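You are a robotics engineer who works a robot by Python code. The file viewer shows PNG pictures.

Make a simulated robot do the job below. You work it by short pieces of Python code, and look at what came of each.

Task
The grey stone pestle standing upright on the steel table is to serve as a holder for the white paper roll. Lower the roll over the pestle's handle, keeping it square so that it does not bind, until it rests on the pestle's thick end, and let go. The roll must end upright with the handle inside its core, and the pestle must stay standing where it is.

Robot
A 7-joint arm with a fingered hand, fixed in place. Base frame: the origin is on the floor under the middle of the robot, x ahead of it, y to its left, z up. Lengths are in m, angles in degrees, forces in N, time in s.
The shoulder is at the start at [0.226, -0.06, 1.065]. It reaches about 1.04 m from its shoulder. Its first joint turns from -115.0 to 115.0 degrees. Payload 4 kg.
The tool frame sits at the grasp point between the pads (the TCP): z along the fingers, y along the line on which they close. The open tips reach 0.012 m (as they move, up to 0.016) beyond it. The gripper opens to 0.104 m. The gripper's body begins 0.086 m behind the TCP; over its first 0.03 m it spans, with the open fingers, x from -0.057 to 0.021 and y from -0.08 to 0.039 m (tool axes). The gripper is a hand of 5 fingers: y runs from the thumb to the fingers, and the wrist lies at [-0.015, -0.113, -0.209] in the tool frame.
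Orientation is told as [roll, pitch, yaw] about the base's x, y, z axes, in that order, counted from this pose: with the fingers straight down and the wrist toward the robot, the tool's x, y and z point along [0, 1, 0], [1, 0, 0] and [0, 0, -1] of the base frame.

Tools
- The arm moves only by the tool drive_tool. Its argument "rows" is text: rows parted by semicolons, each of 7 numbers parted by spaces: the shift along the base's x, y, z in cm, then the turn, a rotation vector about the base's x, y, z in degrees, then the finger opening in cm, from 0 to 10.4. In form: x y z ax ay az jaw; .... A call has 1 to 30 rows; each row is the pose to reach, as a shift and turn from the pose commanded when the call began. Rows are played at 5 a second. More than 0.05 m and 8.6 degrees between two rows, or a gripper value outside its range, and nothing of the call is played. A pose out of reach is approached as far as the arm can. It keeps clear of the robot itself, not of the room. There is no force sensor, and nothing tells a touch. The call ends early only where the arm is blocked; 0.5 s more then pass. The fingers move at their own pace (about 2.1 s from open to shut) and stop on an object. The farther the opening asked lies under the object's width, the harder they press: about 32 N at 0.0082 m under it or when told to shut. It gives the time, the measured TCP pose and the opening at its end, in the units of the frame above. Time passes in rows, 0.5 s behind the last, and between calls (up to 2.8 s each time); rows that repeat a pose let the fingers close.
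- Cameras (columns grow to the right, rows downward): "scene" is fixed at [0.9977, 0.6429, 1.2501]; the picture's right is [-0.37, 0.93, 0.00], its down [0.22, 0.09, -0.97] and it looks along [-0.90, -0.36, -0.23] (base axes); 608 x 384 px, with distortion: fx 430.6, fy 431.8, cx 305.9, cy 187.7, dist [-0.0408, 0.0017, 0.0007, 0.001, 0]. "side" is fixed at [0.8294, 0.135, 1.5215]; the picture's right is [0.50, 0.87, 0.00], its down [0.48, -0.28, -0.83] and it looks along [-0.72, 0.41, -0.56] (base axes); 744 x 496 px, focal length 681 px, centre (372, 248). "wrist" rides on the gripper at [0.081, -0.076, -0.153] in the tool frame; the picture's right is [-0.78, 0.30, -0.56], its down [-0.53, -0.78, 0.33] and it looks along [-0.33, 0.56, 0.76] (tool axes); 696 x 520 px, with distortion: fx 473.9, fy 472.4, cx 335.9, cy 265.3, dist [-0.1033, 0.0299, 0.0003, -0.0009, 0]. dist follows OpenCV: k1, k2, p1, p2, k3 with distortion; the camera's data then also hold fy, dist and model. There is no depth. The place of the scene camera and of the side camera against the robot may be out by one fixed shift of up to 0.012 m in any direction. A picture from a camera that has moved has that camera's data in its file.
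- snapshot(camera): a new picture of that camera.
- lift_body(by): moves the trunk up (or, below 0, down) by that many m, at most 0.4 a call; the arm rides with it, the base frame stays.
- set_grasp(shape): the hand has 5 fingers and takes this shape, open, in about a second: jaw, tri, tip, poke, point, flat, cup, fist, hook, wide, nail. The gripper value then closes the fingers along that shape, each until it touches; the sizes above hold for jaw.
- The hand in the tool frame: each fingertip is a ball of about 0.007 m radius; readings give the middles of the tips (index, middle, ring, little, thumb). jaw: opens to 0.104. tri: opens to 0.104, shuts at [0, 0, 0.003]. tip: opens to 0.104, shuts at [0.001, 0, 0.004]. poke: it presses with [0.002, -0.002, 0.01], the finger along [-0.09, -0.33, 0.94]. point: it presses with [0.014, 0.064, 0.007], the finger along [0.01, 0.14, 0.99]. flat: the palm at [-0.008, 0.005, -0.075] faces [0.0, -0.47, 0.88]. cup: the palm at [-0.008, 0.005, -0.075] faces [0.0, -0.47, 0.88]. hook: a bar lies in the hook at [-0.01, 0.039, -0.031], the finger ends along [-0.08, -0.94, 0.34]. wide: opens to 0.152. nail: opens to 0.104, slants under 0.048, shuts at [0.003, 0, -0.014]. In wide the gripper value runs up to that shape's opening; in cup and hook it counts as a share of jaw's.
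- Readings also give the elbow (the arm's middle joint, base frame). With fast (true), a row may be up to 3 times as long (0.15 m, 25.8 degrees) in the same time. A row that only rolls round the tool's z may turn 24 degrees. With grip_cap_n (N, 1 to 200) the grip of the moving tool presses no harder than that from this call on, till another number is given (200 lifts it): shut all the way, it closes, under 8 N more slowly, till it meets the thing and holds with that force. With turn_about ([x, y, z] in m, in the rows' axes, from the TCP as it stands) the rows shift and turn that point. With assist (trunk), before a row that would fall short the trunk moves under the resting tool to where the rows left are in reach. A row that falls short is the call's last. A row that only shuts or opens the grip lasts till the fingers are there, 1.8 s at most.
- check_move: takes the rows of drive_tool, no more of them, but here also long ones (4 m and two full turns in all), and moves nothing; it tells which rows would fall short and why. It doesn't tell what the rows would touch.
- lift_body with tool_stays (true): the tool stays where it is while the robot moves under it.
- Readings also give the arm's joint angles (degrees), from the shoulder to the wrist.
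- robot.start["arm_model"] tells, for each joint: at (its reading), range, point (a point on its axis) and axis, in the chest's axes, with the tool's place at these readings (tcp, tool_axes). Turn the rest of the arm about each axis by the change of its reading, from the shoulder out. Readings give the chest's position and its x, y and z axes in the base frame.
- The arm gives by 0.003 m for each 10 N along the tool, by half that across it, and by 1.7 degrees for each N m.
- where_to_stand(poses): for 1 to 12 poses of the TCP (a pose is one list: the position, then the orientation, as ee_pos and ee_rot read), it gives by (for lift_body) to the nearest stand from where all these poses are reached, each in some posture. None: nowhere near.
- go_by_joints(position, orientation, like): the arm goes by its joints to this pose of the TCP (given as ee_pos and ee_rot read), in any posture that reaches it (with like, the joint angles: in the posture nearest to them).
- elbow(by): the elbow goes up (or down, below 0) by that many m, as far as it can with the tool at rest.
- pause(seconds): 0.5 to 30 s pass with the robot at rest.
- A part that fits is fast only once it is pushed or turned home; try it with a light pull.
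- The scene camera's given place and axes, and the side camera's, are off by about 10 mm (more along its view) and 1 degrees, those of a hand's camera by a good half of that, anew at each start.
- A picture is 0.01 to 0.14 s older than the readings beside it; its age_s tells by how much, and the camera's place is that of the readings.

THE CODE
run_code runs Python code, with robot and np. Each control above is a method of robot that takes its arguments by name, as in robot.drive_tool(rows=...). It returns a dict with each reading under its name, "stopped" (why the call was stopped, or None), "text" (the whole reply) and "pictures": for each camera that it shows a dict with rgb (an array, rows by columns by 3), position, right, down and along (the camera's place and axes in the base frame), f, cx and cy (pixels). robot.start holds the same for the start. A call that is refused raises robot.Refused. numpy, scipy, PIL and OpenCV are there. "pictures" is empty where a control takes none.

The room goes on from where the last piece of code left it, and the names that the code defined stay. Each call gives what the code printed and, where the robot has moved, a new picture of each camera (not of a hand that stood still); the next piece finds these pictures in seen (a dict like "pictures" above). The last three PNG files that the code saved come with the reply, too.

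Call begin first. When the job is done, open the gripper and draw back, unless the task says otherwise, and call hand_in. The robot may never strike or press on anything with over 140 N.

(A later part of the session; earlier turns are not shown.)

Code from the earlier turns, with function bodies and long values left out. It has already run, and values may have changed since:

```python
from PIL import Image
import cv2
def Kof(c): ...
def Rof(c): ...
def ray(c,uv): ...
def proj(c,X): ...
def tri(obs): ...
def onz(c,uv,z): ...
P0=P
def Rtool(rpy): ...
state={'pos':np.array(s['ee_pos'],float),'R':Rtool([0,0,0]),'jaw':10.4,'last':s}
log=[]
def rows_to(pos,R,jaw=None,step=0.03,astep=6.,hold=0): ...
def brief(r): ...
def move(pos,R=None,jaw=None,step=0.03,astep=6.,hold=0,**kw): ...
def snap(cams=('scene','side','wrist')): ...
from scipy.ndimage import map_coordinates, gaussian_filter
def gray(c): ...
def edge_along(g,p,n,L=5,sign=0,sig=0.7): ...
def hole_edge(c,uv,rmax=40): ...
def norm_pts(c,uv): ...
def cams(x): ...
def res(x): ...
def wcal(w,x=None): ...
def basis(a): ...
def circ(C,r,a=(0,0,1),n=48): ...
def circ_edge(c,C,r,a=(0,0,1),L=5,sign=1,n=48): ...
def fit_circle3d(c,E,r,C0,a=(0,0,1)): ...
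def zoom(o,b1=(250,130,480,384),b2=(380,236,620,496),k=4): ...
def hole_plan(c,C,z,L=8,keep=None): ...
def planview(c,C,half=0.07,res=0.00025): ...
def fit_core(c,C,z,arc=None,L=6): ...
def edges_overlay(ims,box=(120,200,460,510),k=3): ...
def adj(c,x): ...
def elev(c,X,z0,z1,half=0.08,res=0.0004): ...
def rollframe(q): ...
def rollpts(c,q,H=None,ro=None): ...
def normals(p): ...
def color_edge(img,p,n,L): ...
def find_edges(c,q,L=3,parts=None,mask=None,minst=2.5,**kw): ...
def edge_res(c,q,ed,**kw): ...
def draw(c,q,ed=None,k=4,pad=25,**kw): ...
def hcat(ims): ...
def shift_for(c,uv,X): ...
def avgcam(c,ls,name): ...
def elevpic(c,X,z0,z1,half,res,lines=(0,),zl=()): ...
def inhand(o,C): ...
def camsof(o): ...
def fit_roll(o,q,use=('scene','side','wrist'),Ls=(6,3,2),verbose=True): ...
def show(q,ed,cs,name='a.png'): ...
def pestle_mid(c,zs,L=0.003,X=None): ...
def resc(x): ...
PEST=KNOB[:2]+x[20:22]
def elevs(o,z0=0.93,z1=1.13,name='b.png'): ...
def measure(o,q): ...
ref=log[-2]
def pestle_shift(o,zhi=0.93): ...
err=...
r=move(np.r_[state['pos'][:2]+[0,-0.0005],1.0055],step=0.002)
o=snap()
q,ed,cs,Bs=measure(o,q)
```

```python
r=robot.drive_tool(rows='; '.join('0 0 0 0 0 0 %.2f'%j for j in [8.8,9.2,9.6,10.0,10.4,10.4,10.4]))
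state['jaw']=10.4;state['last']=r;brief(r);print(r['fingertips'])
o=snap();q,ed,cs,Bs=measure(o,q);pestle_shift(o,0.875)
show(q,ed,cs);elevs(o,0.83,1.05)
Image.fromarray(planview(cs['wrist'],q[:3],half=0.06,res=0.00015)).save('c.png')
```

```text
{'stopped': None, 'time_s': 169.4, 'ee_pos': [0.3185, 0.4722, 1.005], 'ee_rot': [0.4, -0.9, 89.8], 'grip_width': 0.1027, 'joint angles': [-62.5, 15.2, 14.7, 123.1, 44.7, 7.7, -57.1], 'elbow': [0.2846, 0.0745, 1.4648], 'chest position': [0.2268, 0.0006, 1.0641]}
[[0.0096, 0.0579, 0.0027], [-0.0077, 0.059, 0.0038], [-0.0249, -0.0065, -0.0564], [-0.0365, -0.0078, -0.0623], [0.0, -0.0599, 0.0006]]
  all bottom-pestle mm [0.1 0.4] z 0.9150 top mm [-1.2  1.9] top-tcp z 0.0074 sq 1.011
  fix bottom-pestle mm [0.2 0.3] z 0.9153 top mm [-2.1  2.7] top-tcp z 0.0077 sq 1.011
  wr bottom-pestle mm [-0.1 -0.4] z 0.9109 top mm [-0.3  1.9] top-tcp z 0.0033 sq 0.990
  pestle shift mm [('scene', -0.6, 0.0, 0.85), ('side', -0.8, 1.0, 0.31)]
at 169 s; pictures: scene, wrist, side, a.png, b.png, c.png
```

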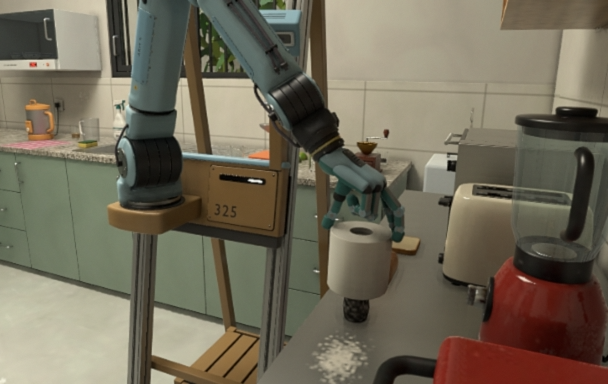

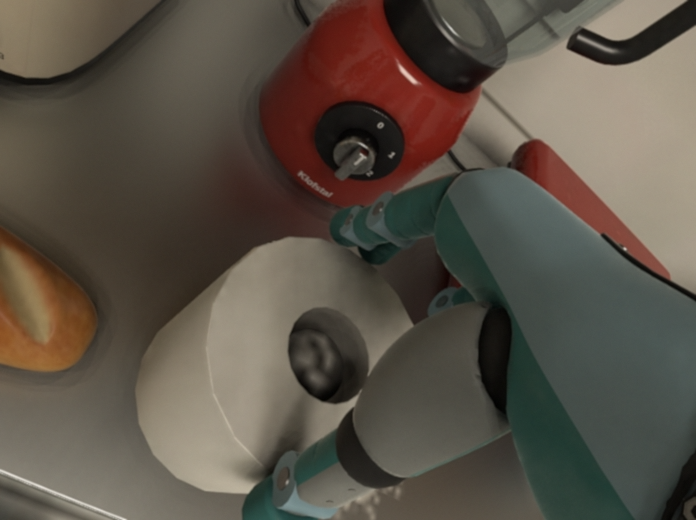

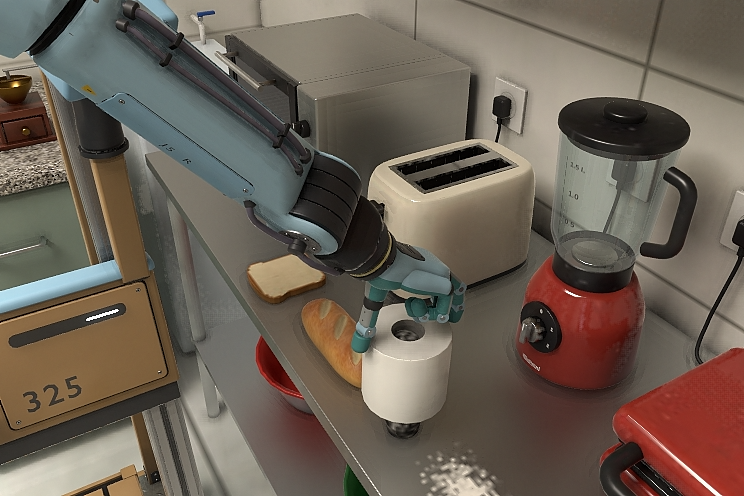

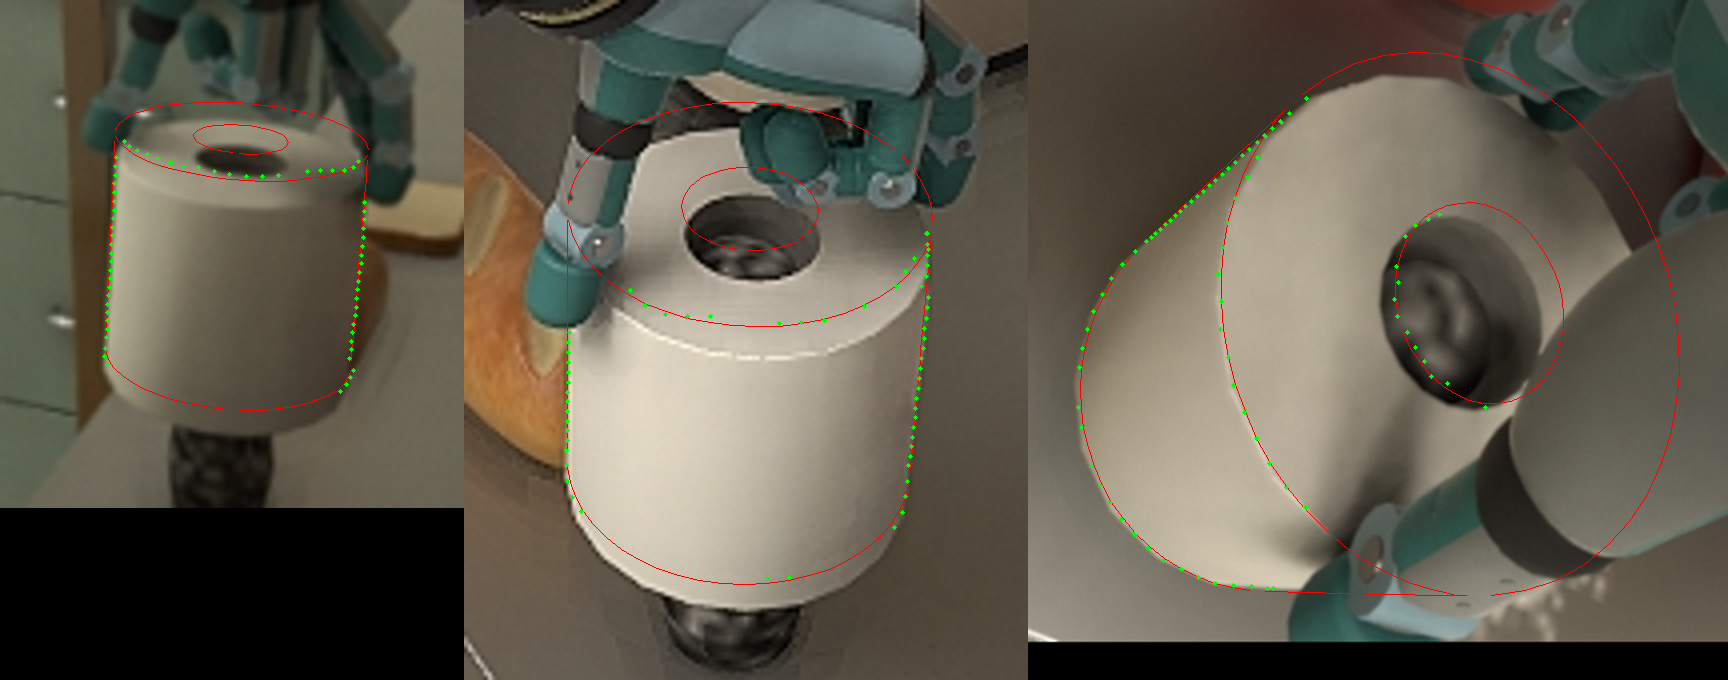

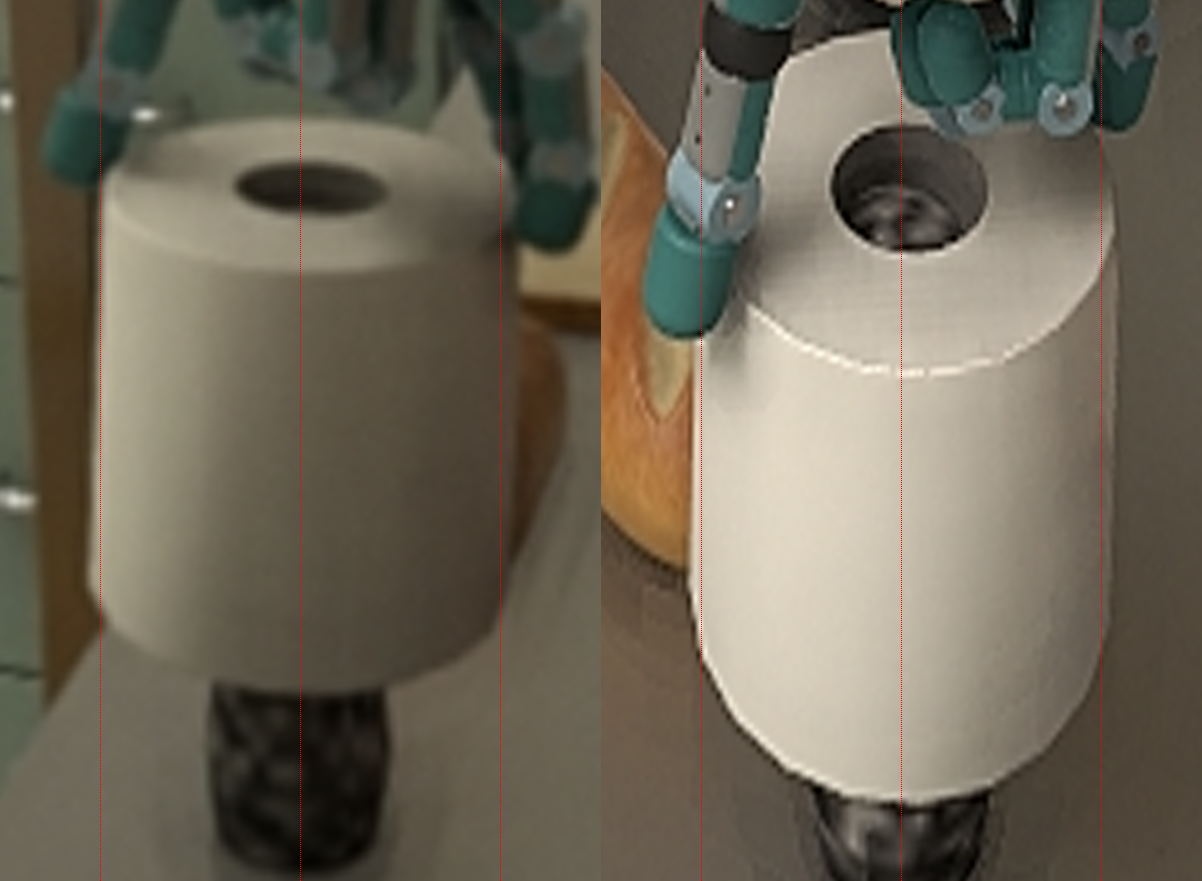

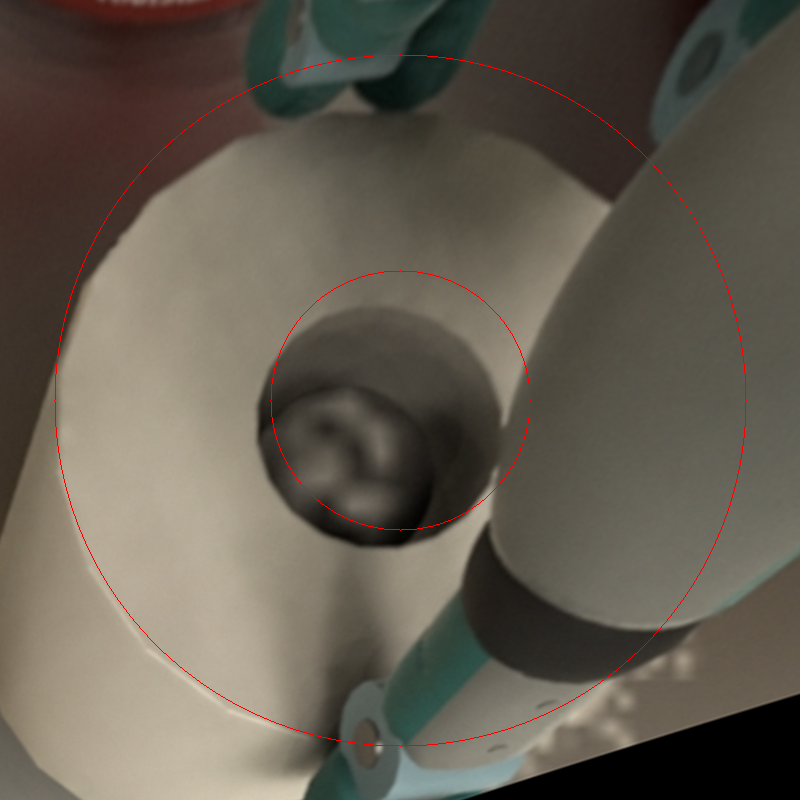

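```python
qg=np.r_[PEST+[-0.0005,0.002],1.003,0,0.02,1.0]
q,ed,cs=fit_roll(o,qg,Ls=(4,2))
r=move(state['pos']+[0.001,0,0.016],step=0.002)
o=snap();q,ed,cs=fit_roll(o,q,Ls=(4,2))
r=move(state['pos']+[0,0,0.06],step=0.01,hold=2)
o=snap();q,ed,cs=fit_roll(o,q,Ls=(4,2));pestle_shift(o,0.875)
show(q,ed,cs);elevs(o,0.83,1.05)
Image.fromarray(planview(cs['wrist'],q[:3],half=0.06,res=0.00015)).save('c.png')
```

```text
top [0.324  0.473  1.0029] bottom [0.3232 0.4702 0.9055] tilt deg [0.44 1.68] sq 0.998 top-tcp [ 0.0055  0.0008 -0.0021] rms 0.54
{'stopped': None, 'time_s': 171.6, 'ee_pos': [0.3212, 0.4719, 1.021], 'ee_rot': [0.4, -0.9, 89.9], 'grip_width': 0.1016, 'joint angles': [-65.9, 13.4, 10.4, 122.1, 41.3, 10.4, -53.2], 'elbow': [0.2759, 0.068, 1.4683], 'chest position': [0.2268, 0.0006, 1.0641]}
top [0.3242 0.4726 1.003 ] bottom [0.3227 0.4704 0.9056] tilt deg [0.91 1.27] sq 1.001 top-tcp [ 0.003   0.0007 -0.018 ] rms 0.67
{'stopped': None, 'time_s': 173.4, 'ee_pos': [0.3227, 0.4707, 1.0816], 'ee_rot': [0.4, -0.9, 89.8], 'grip_width': 0.1016, 'joint angles': [-73.3, 8.3, 1.8, 117.7, 28.6, 19.4, -39.0], 'elbow': [0.2553, 0.0352, 1.4801], 'chest position': [0.2268, 0.0005, 1.0641]}
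top [0.3244 0.473  1.0032] bottom [0.3225 0.4708 0.9058] tilt deg [1.12 1.34] sq 0.998 top-tcp [ 0.0017  0.0023 -0.0784] rms 0.86
  pestle shift mm [('scene', -0.6, 0.2, 0.84), ('side', -0.6, 0.6, 0.29)]
at 173 s; pictures: scene, wrist, side, a.png, b.png, c.png
```

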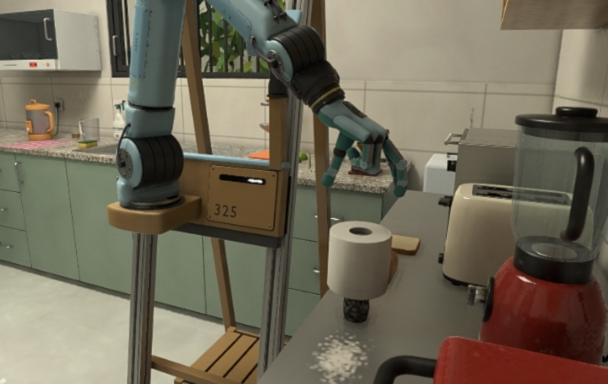

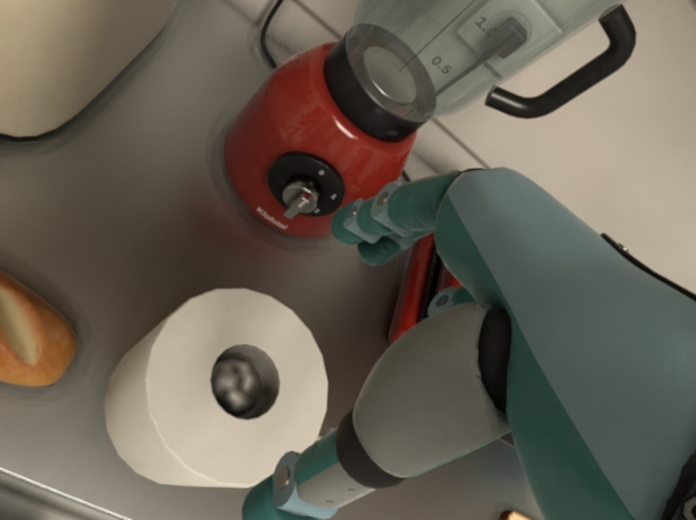

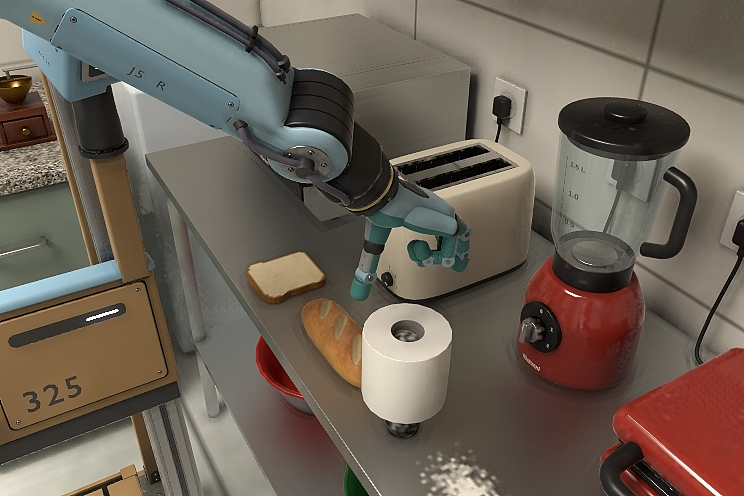

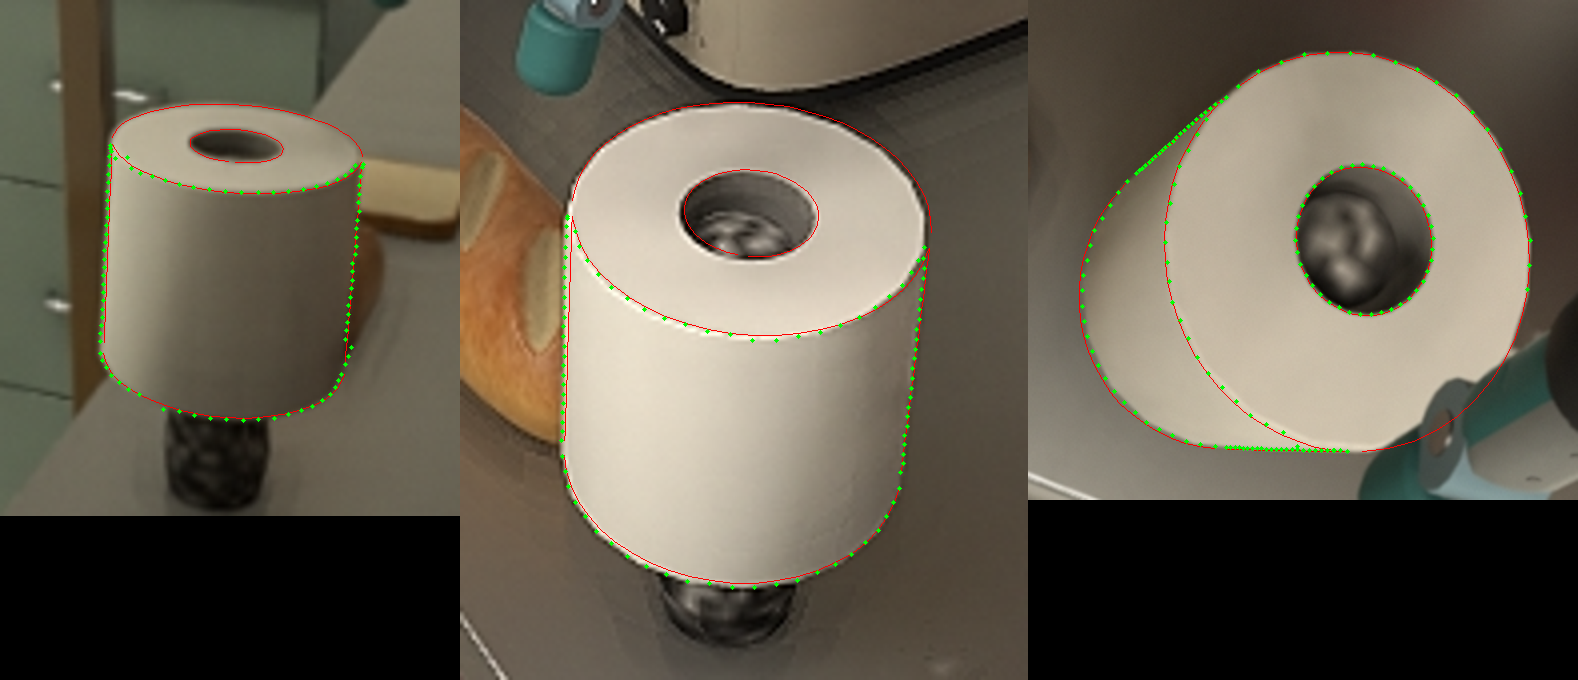

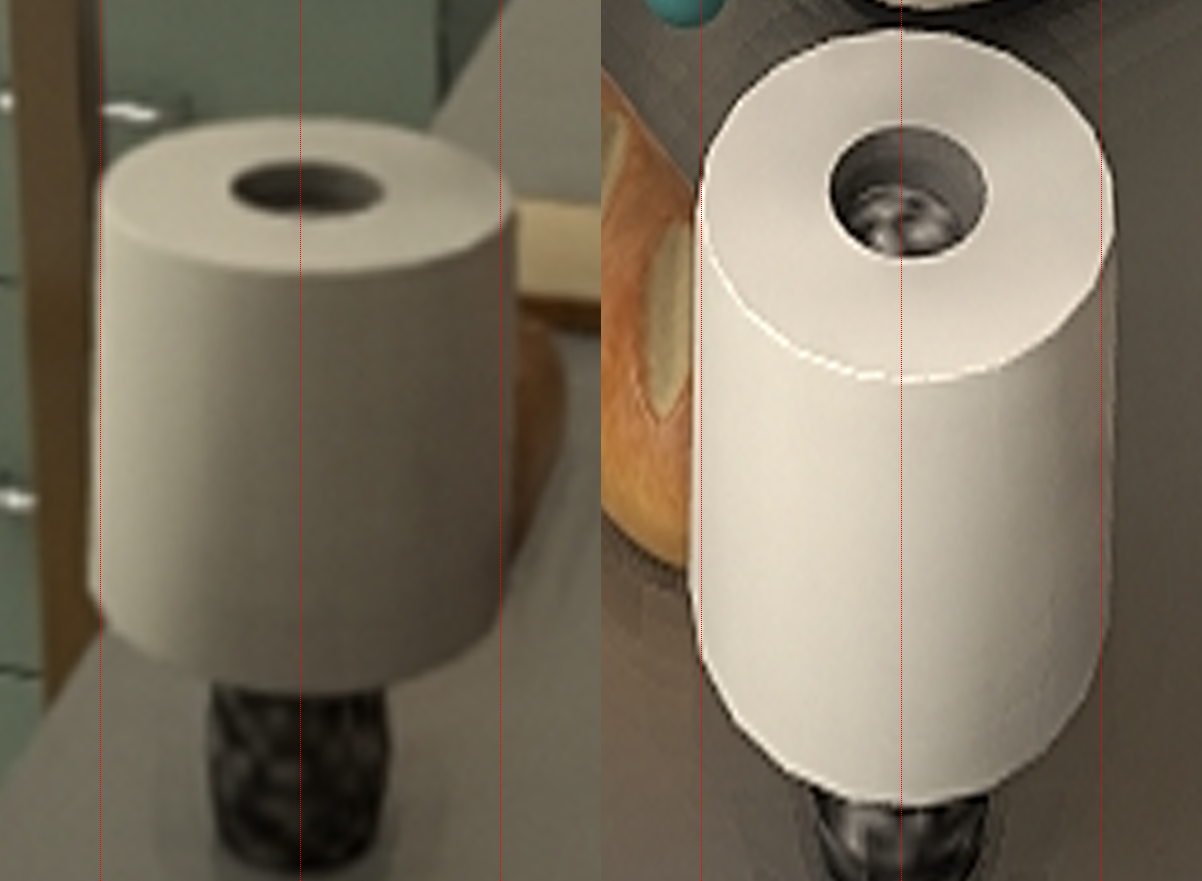

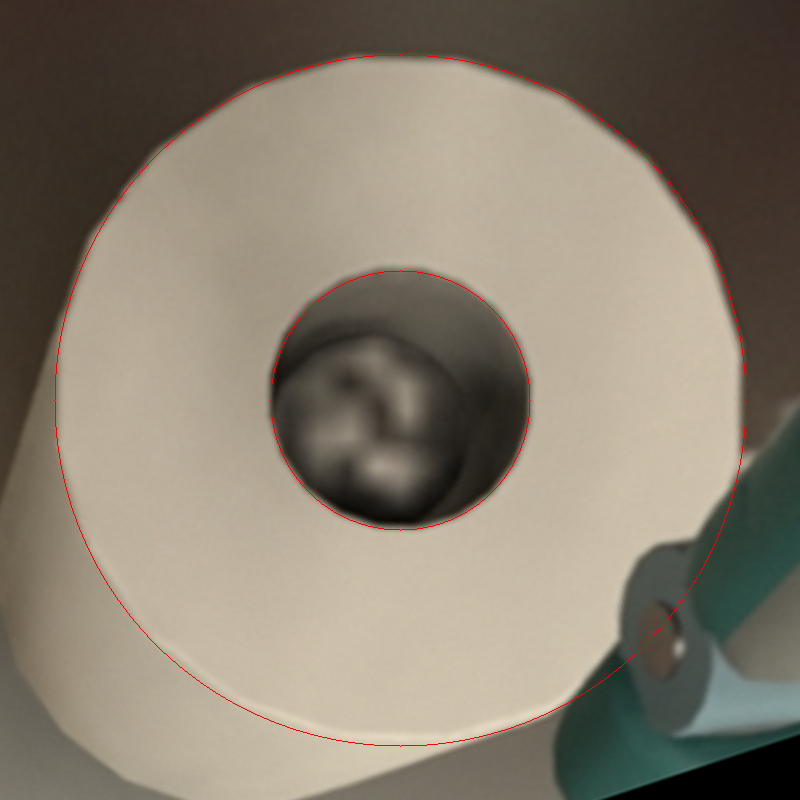

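```python
r=move([0.36,0.45,1.17],Rtool([0,0,90]),step=0.02)
r=move([0.47,0.36,1.22],step=0.025)
r=robot.pause(seconds=8);state['last']=r
o=snap();q,ed,cs=fit_roll(o,q,use=('scene','side'),Ls=(3,2));pestle_shift(o,0.875)
Image.fromarray(np.hstack([P0['scene']['rgb'],o['scene']['rgb']])).save('a.png')
Image.fromarray(np.hstack([P0['side']['rgb'],o['side']['rgb']])).save('b.png')
```

```text
{'stopped': None, 'time_s': 175.0, 'ee_pos': [0.3589, 0.4464, 1.1724], 'ee_rot': [0.1, 0.0, 90.0], 'grip_width': 0.1016, 'joint angles': [-70.2, 2.3, -0.8, 109.8, 21.9, 34.7, -34.9], 'elbow': [0.2483, -0.0108, 1.4877], 'chest position': [0.2268, 0.0004, 1.0641]}
{'stopped': None, 'time_s': 176.9, 'ee_pos': [0.471, 0.3572, 1.221], 'ee_rot': [0.1, 0.0, 90.0], 'grip_width': 0.1016, 'joint angles': [-59.4, -2.0, -9.4, 107.2, 30.5, 49.2, -55.0], 'elbow': [0.2442, -0.0427, 1.4903], 'chest position': [0.2269, 0.0003, 1.0641]}
top [0.3236 0.4717 1.0024] bottom [0.3227 0.4703 0.905 ] tilt deg [0.54 0.8 ] sq 1.007 top-tcp [-0.1476  0.1145 -0.2185] rms 0.41
  pestle shift mm [('scene', -0.6, 0.0, 0.84), ('side', -0.6, 0.6, 0.29)]
at 185 s; pictures: scene, wrist, side, a.png, b.png
```

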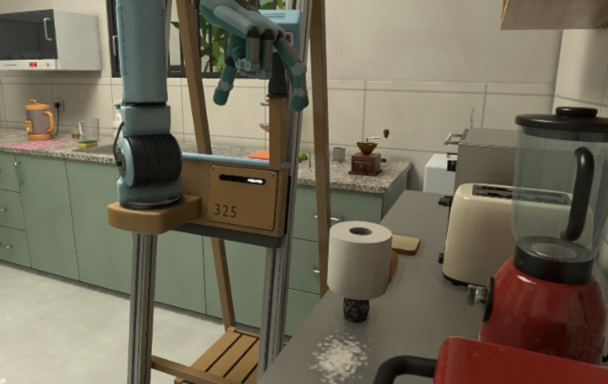

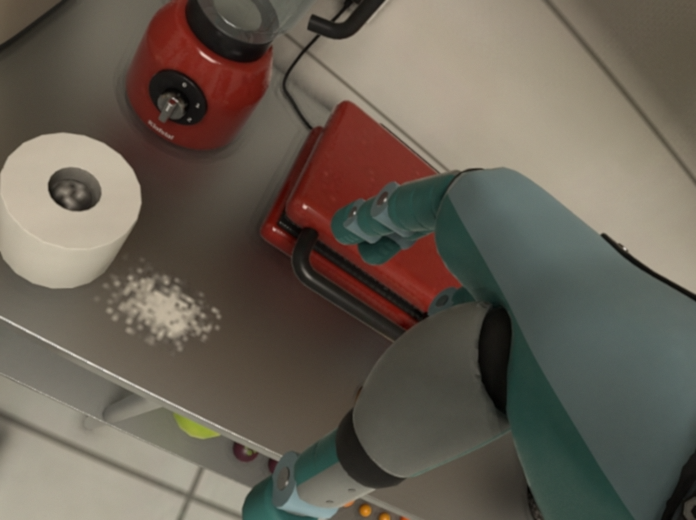

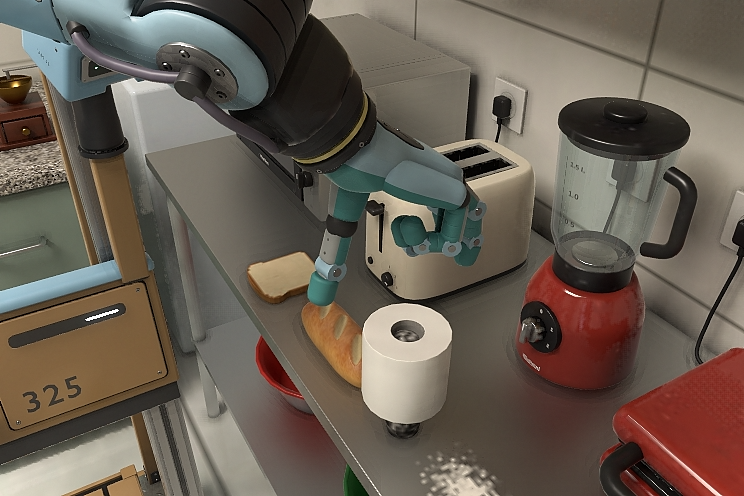

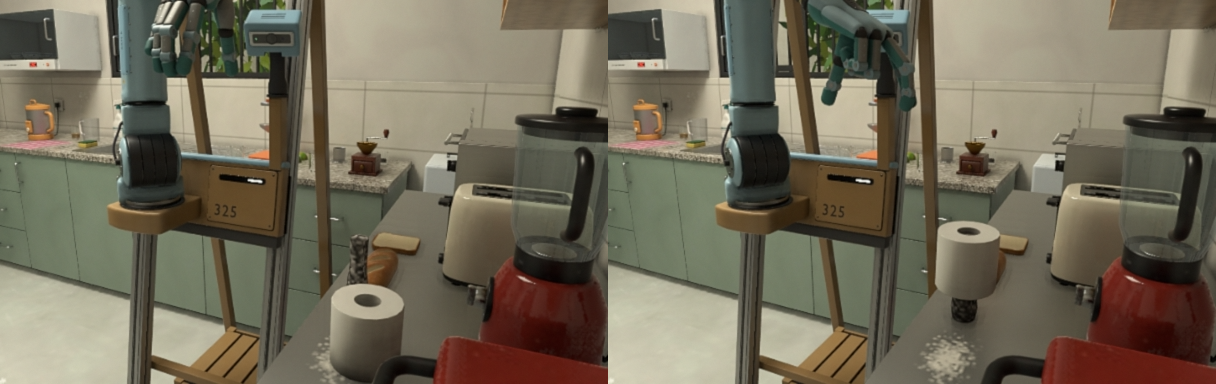

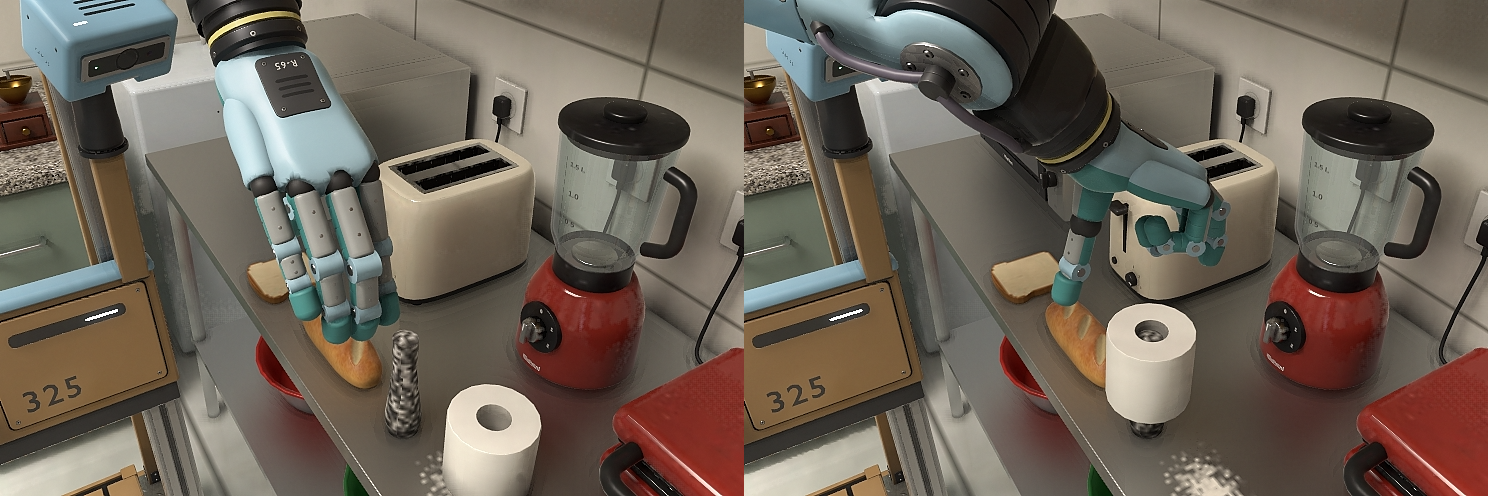

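Request:
hand_in()

```text
Handed in.
```

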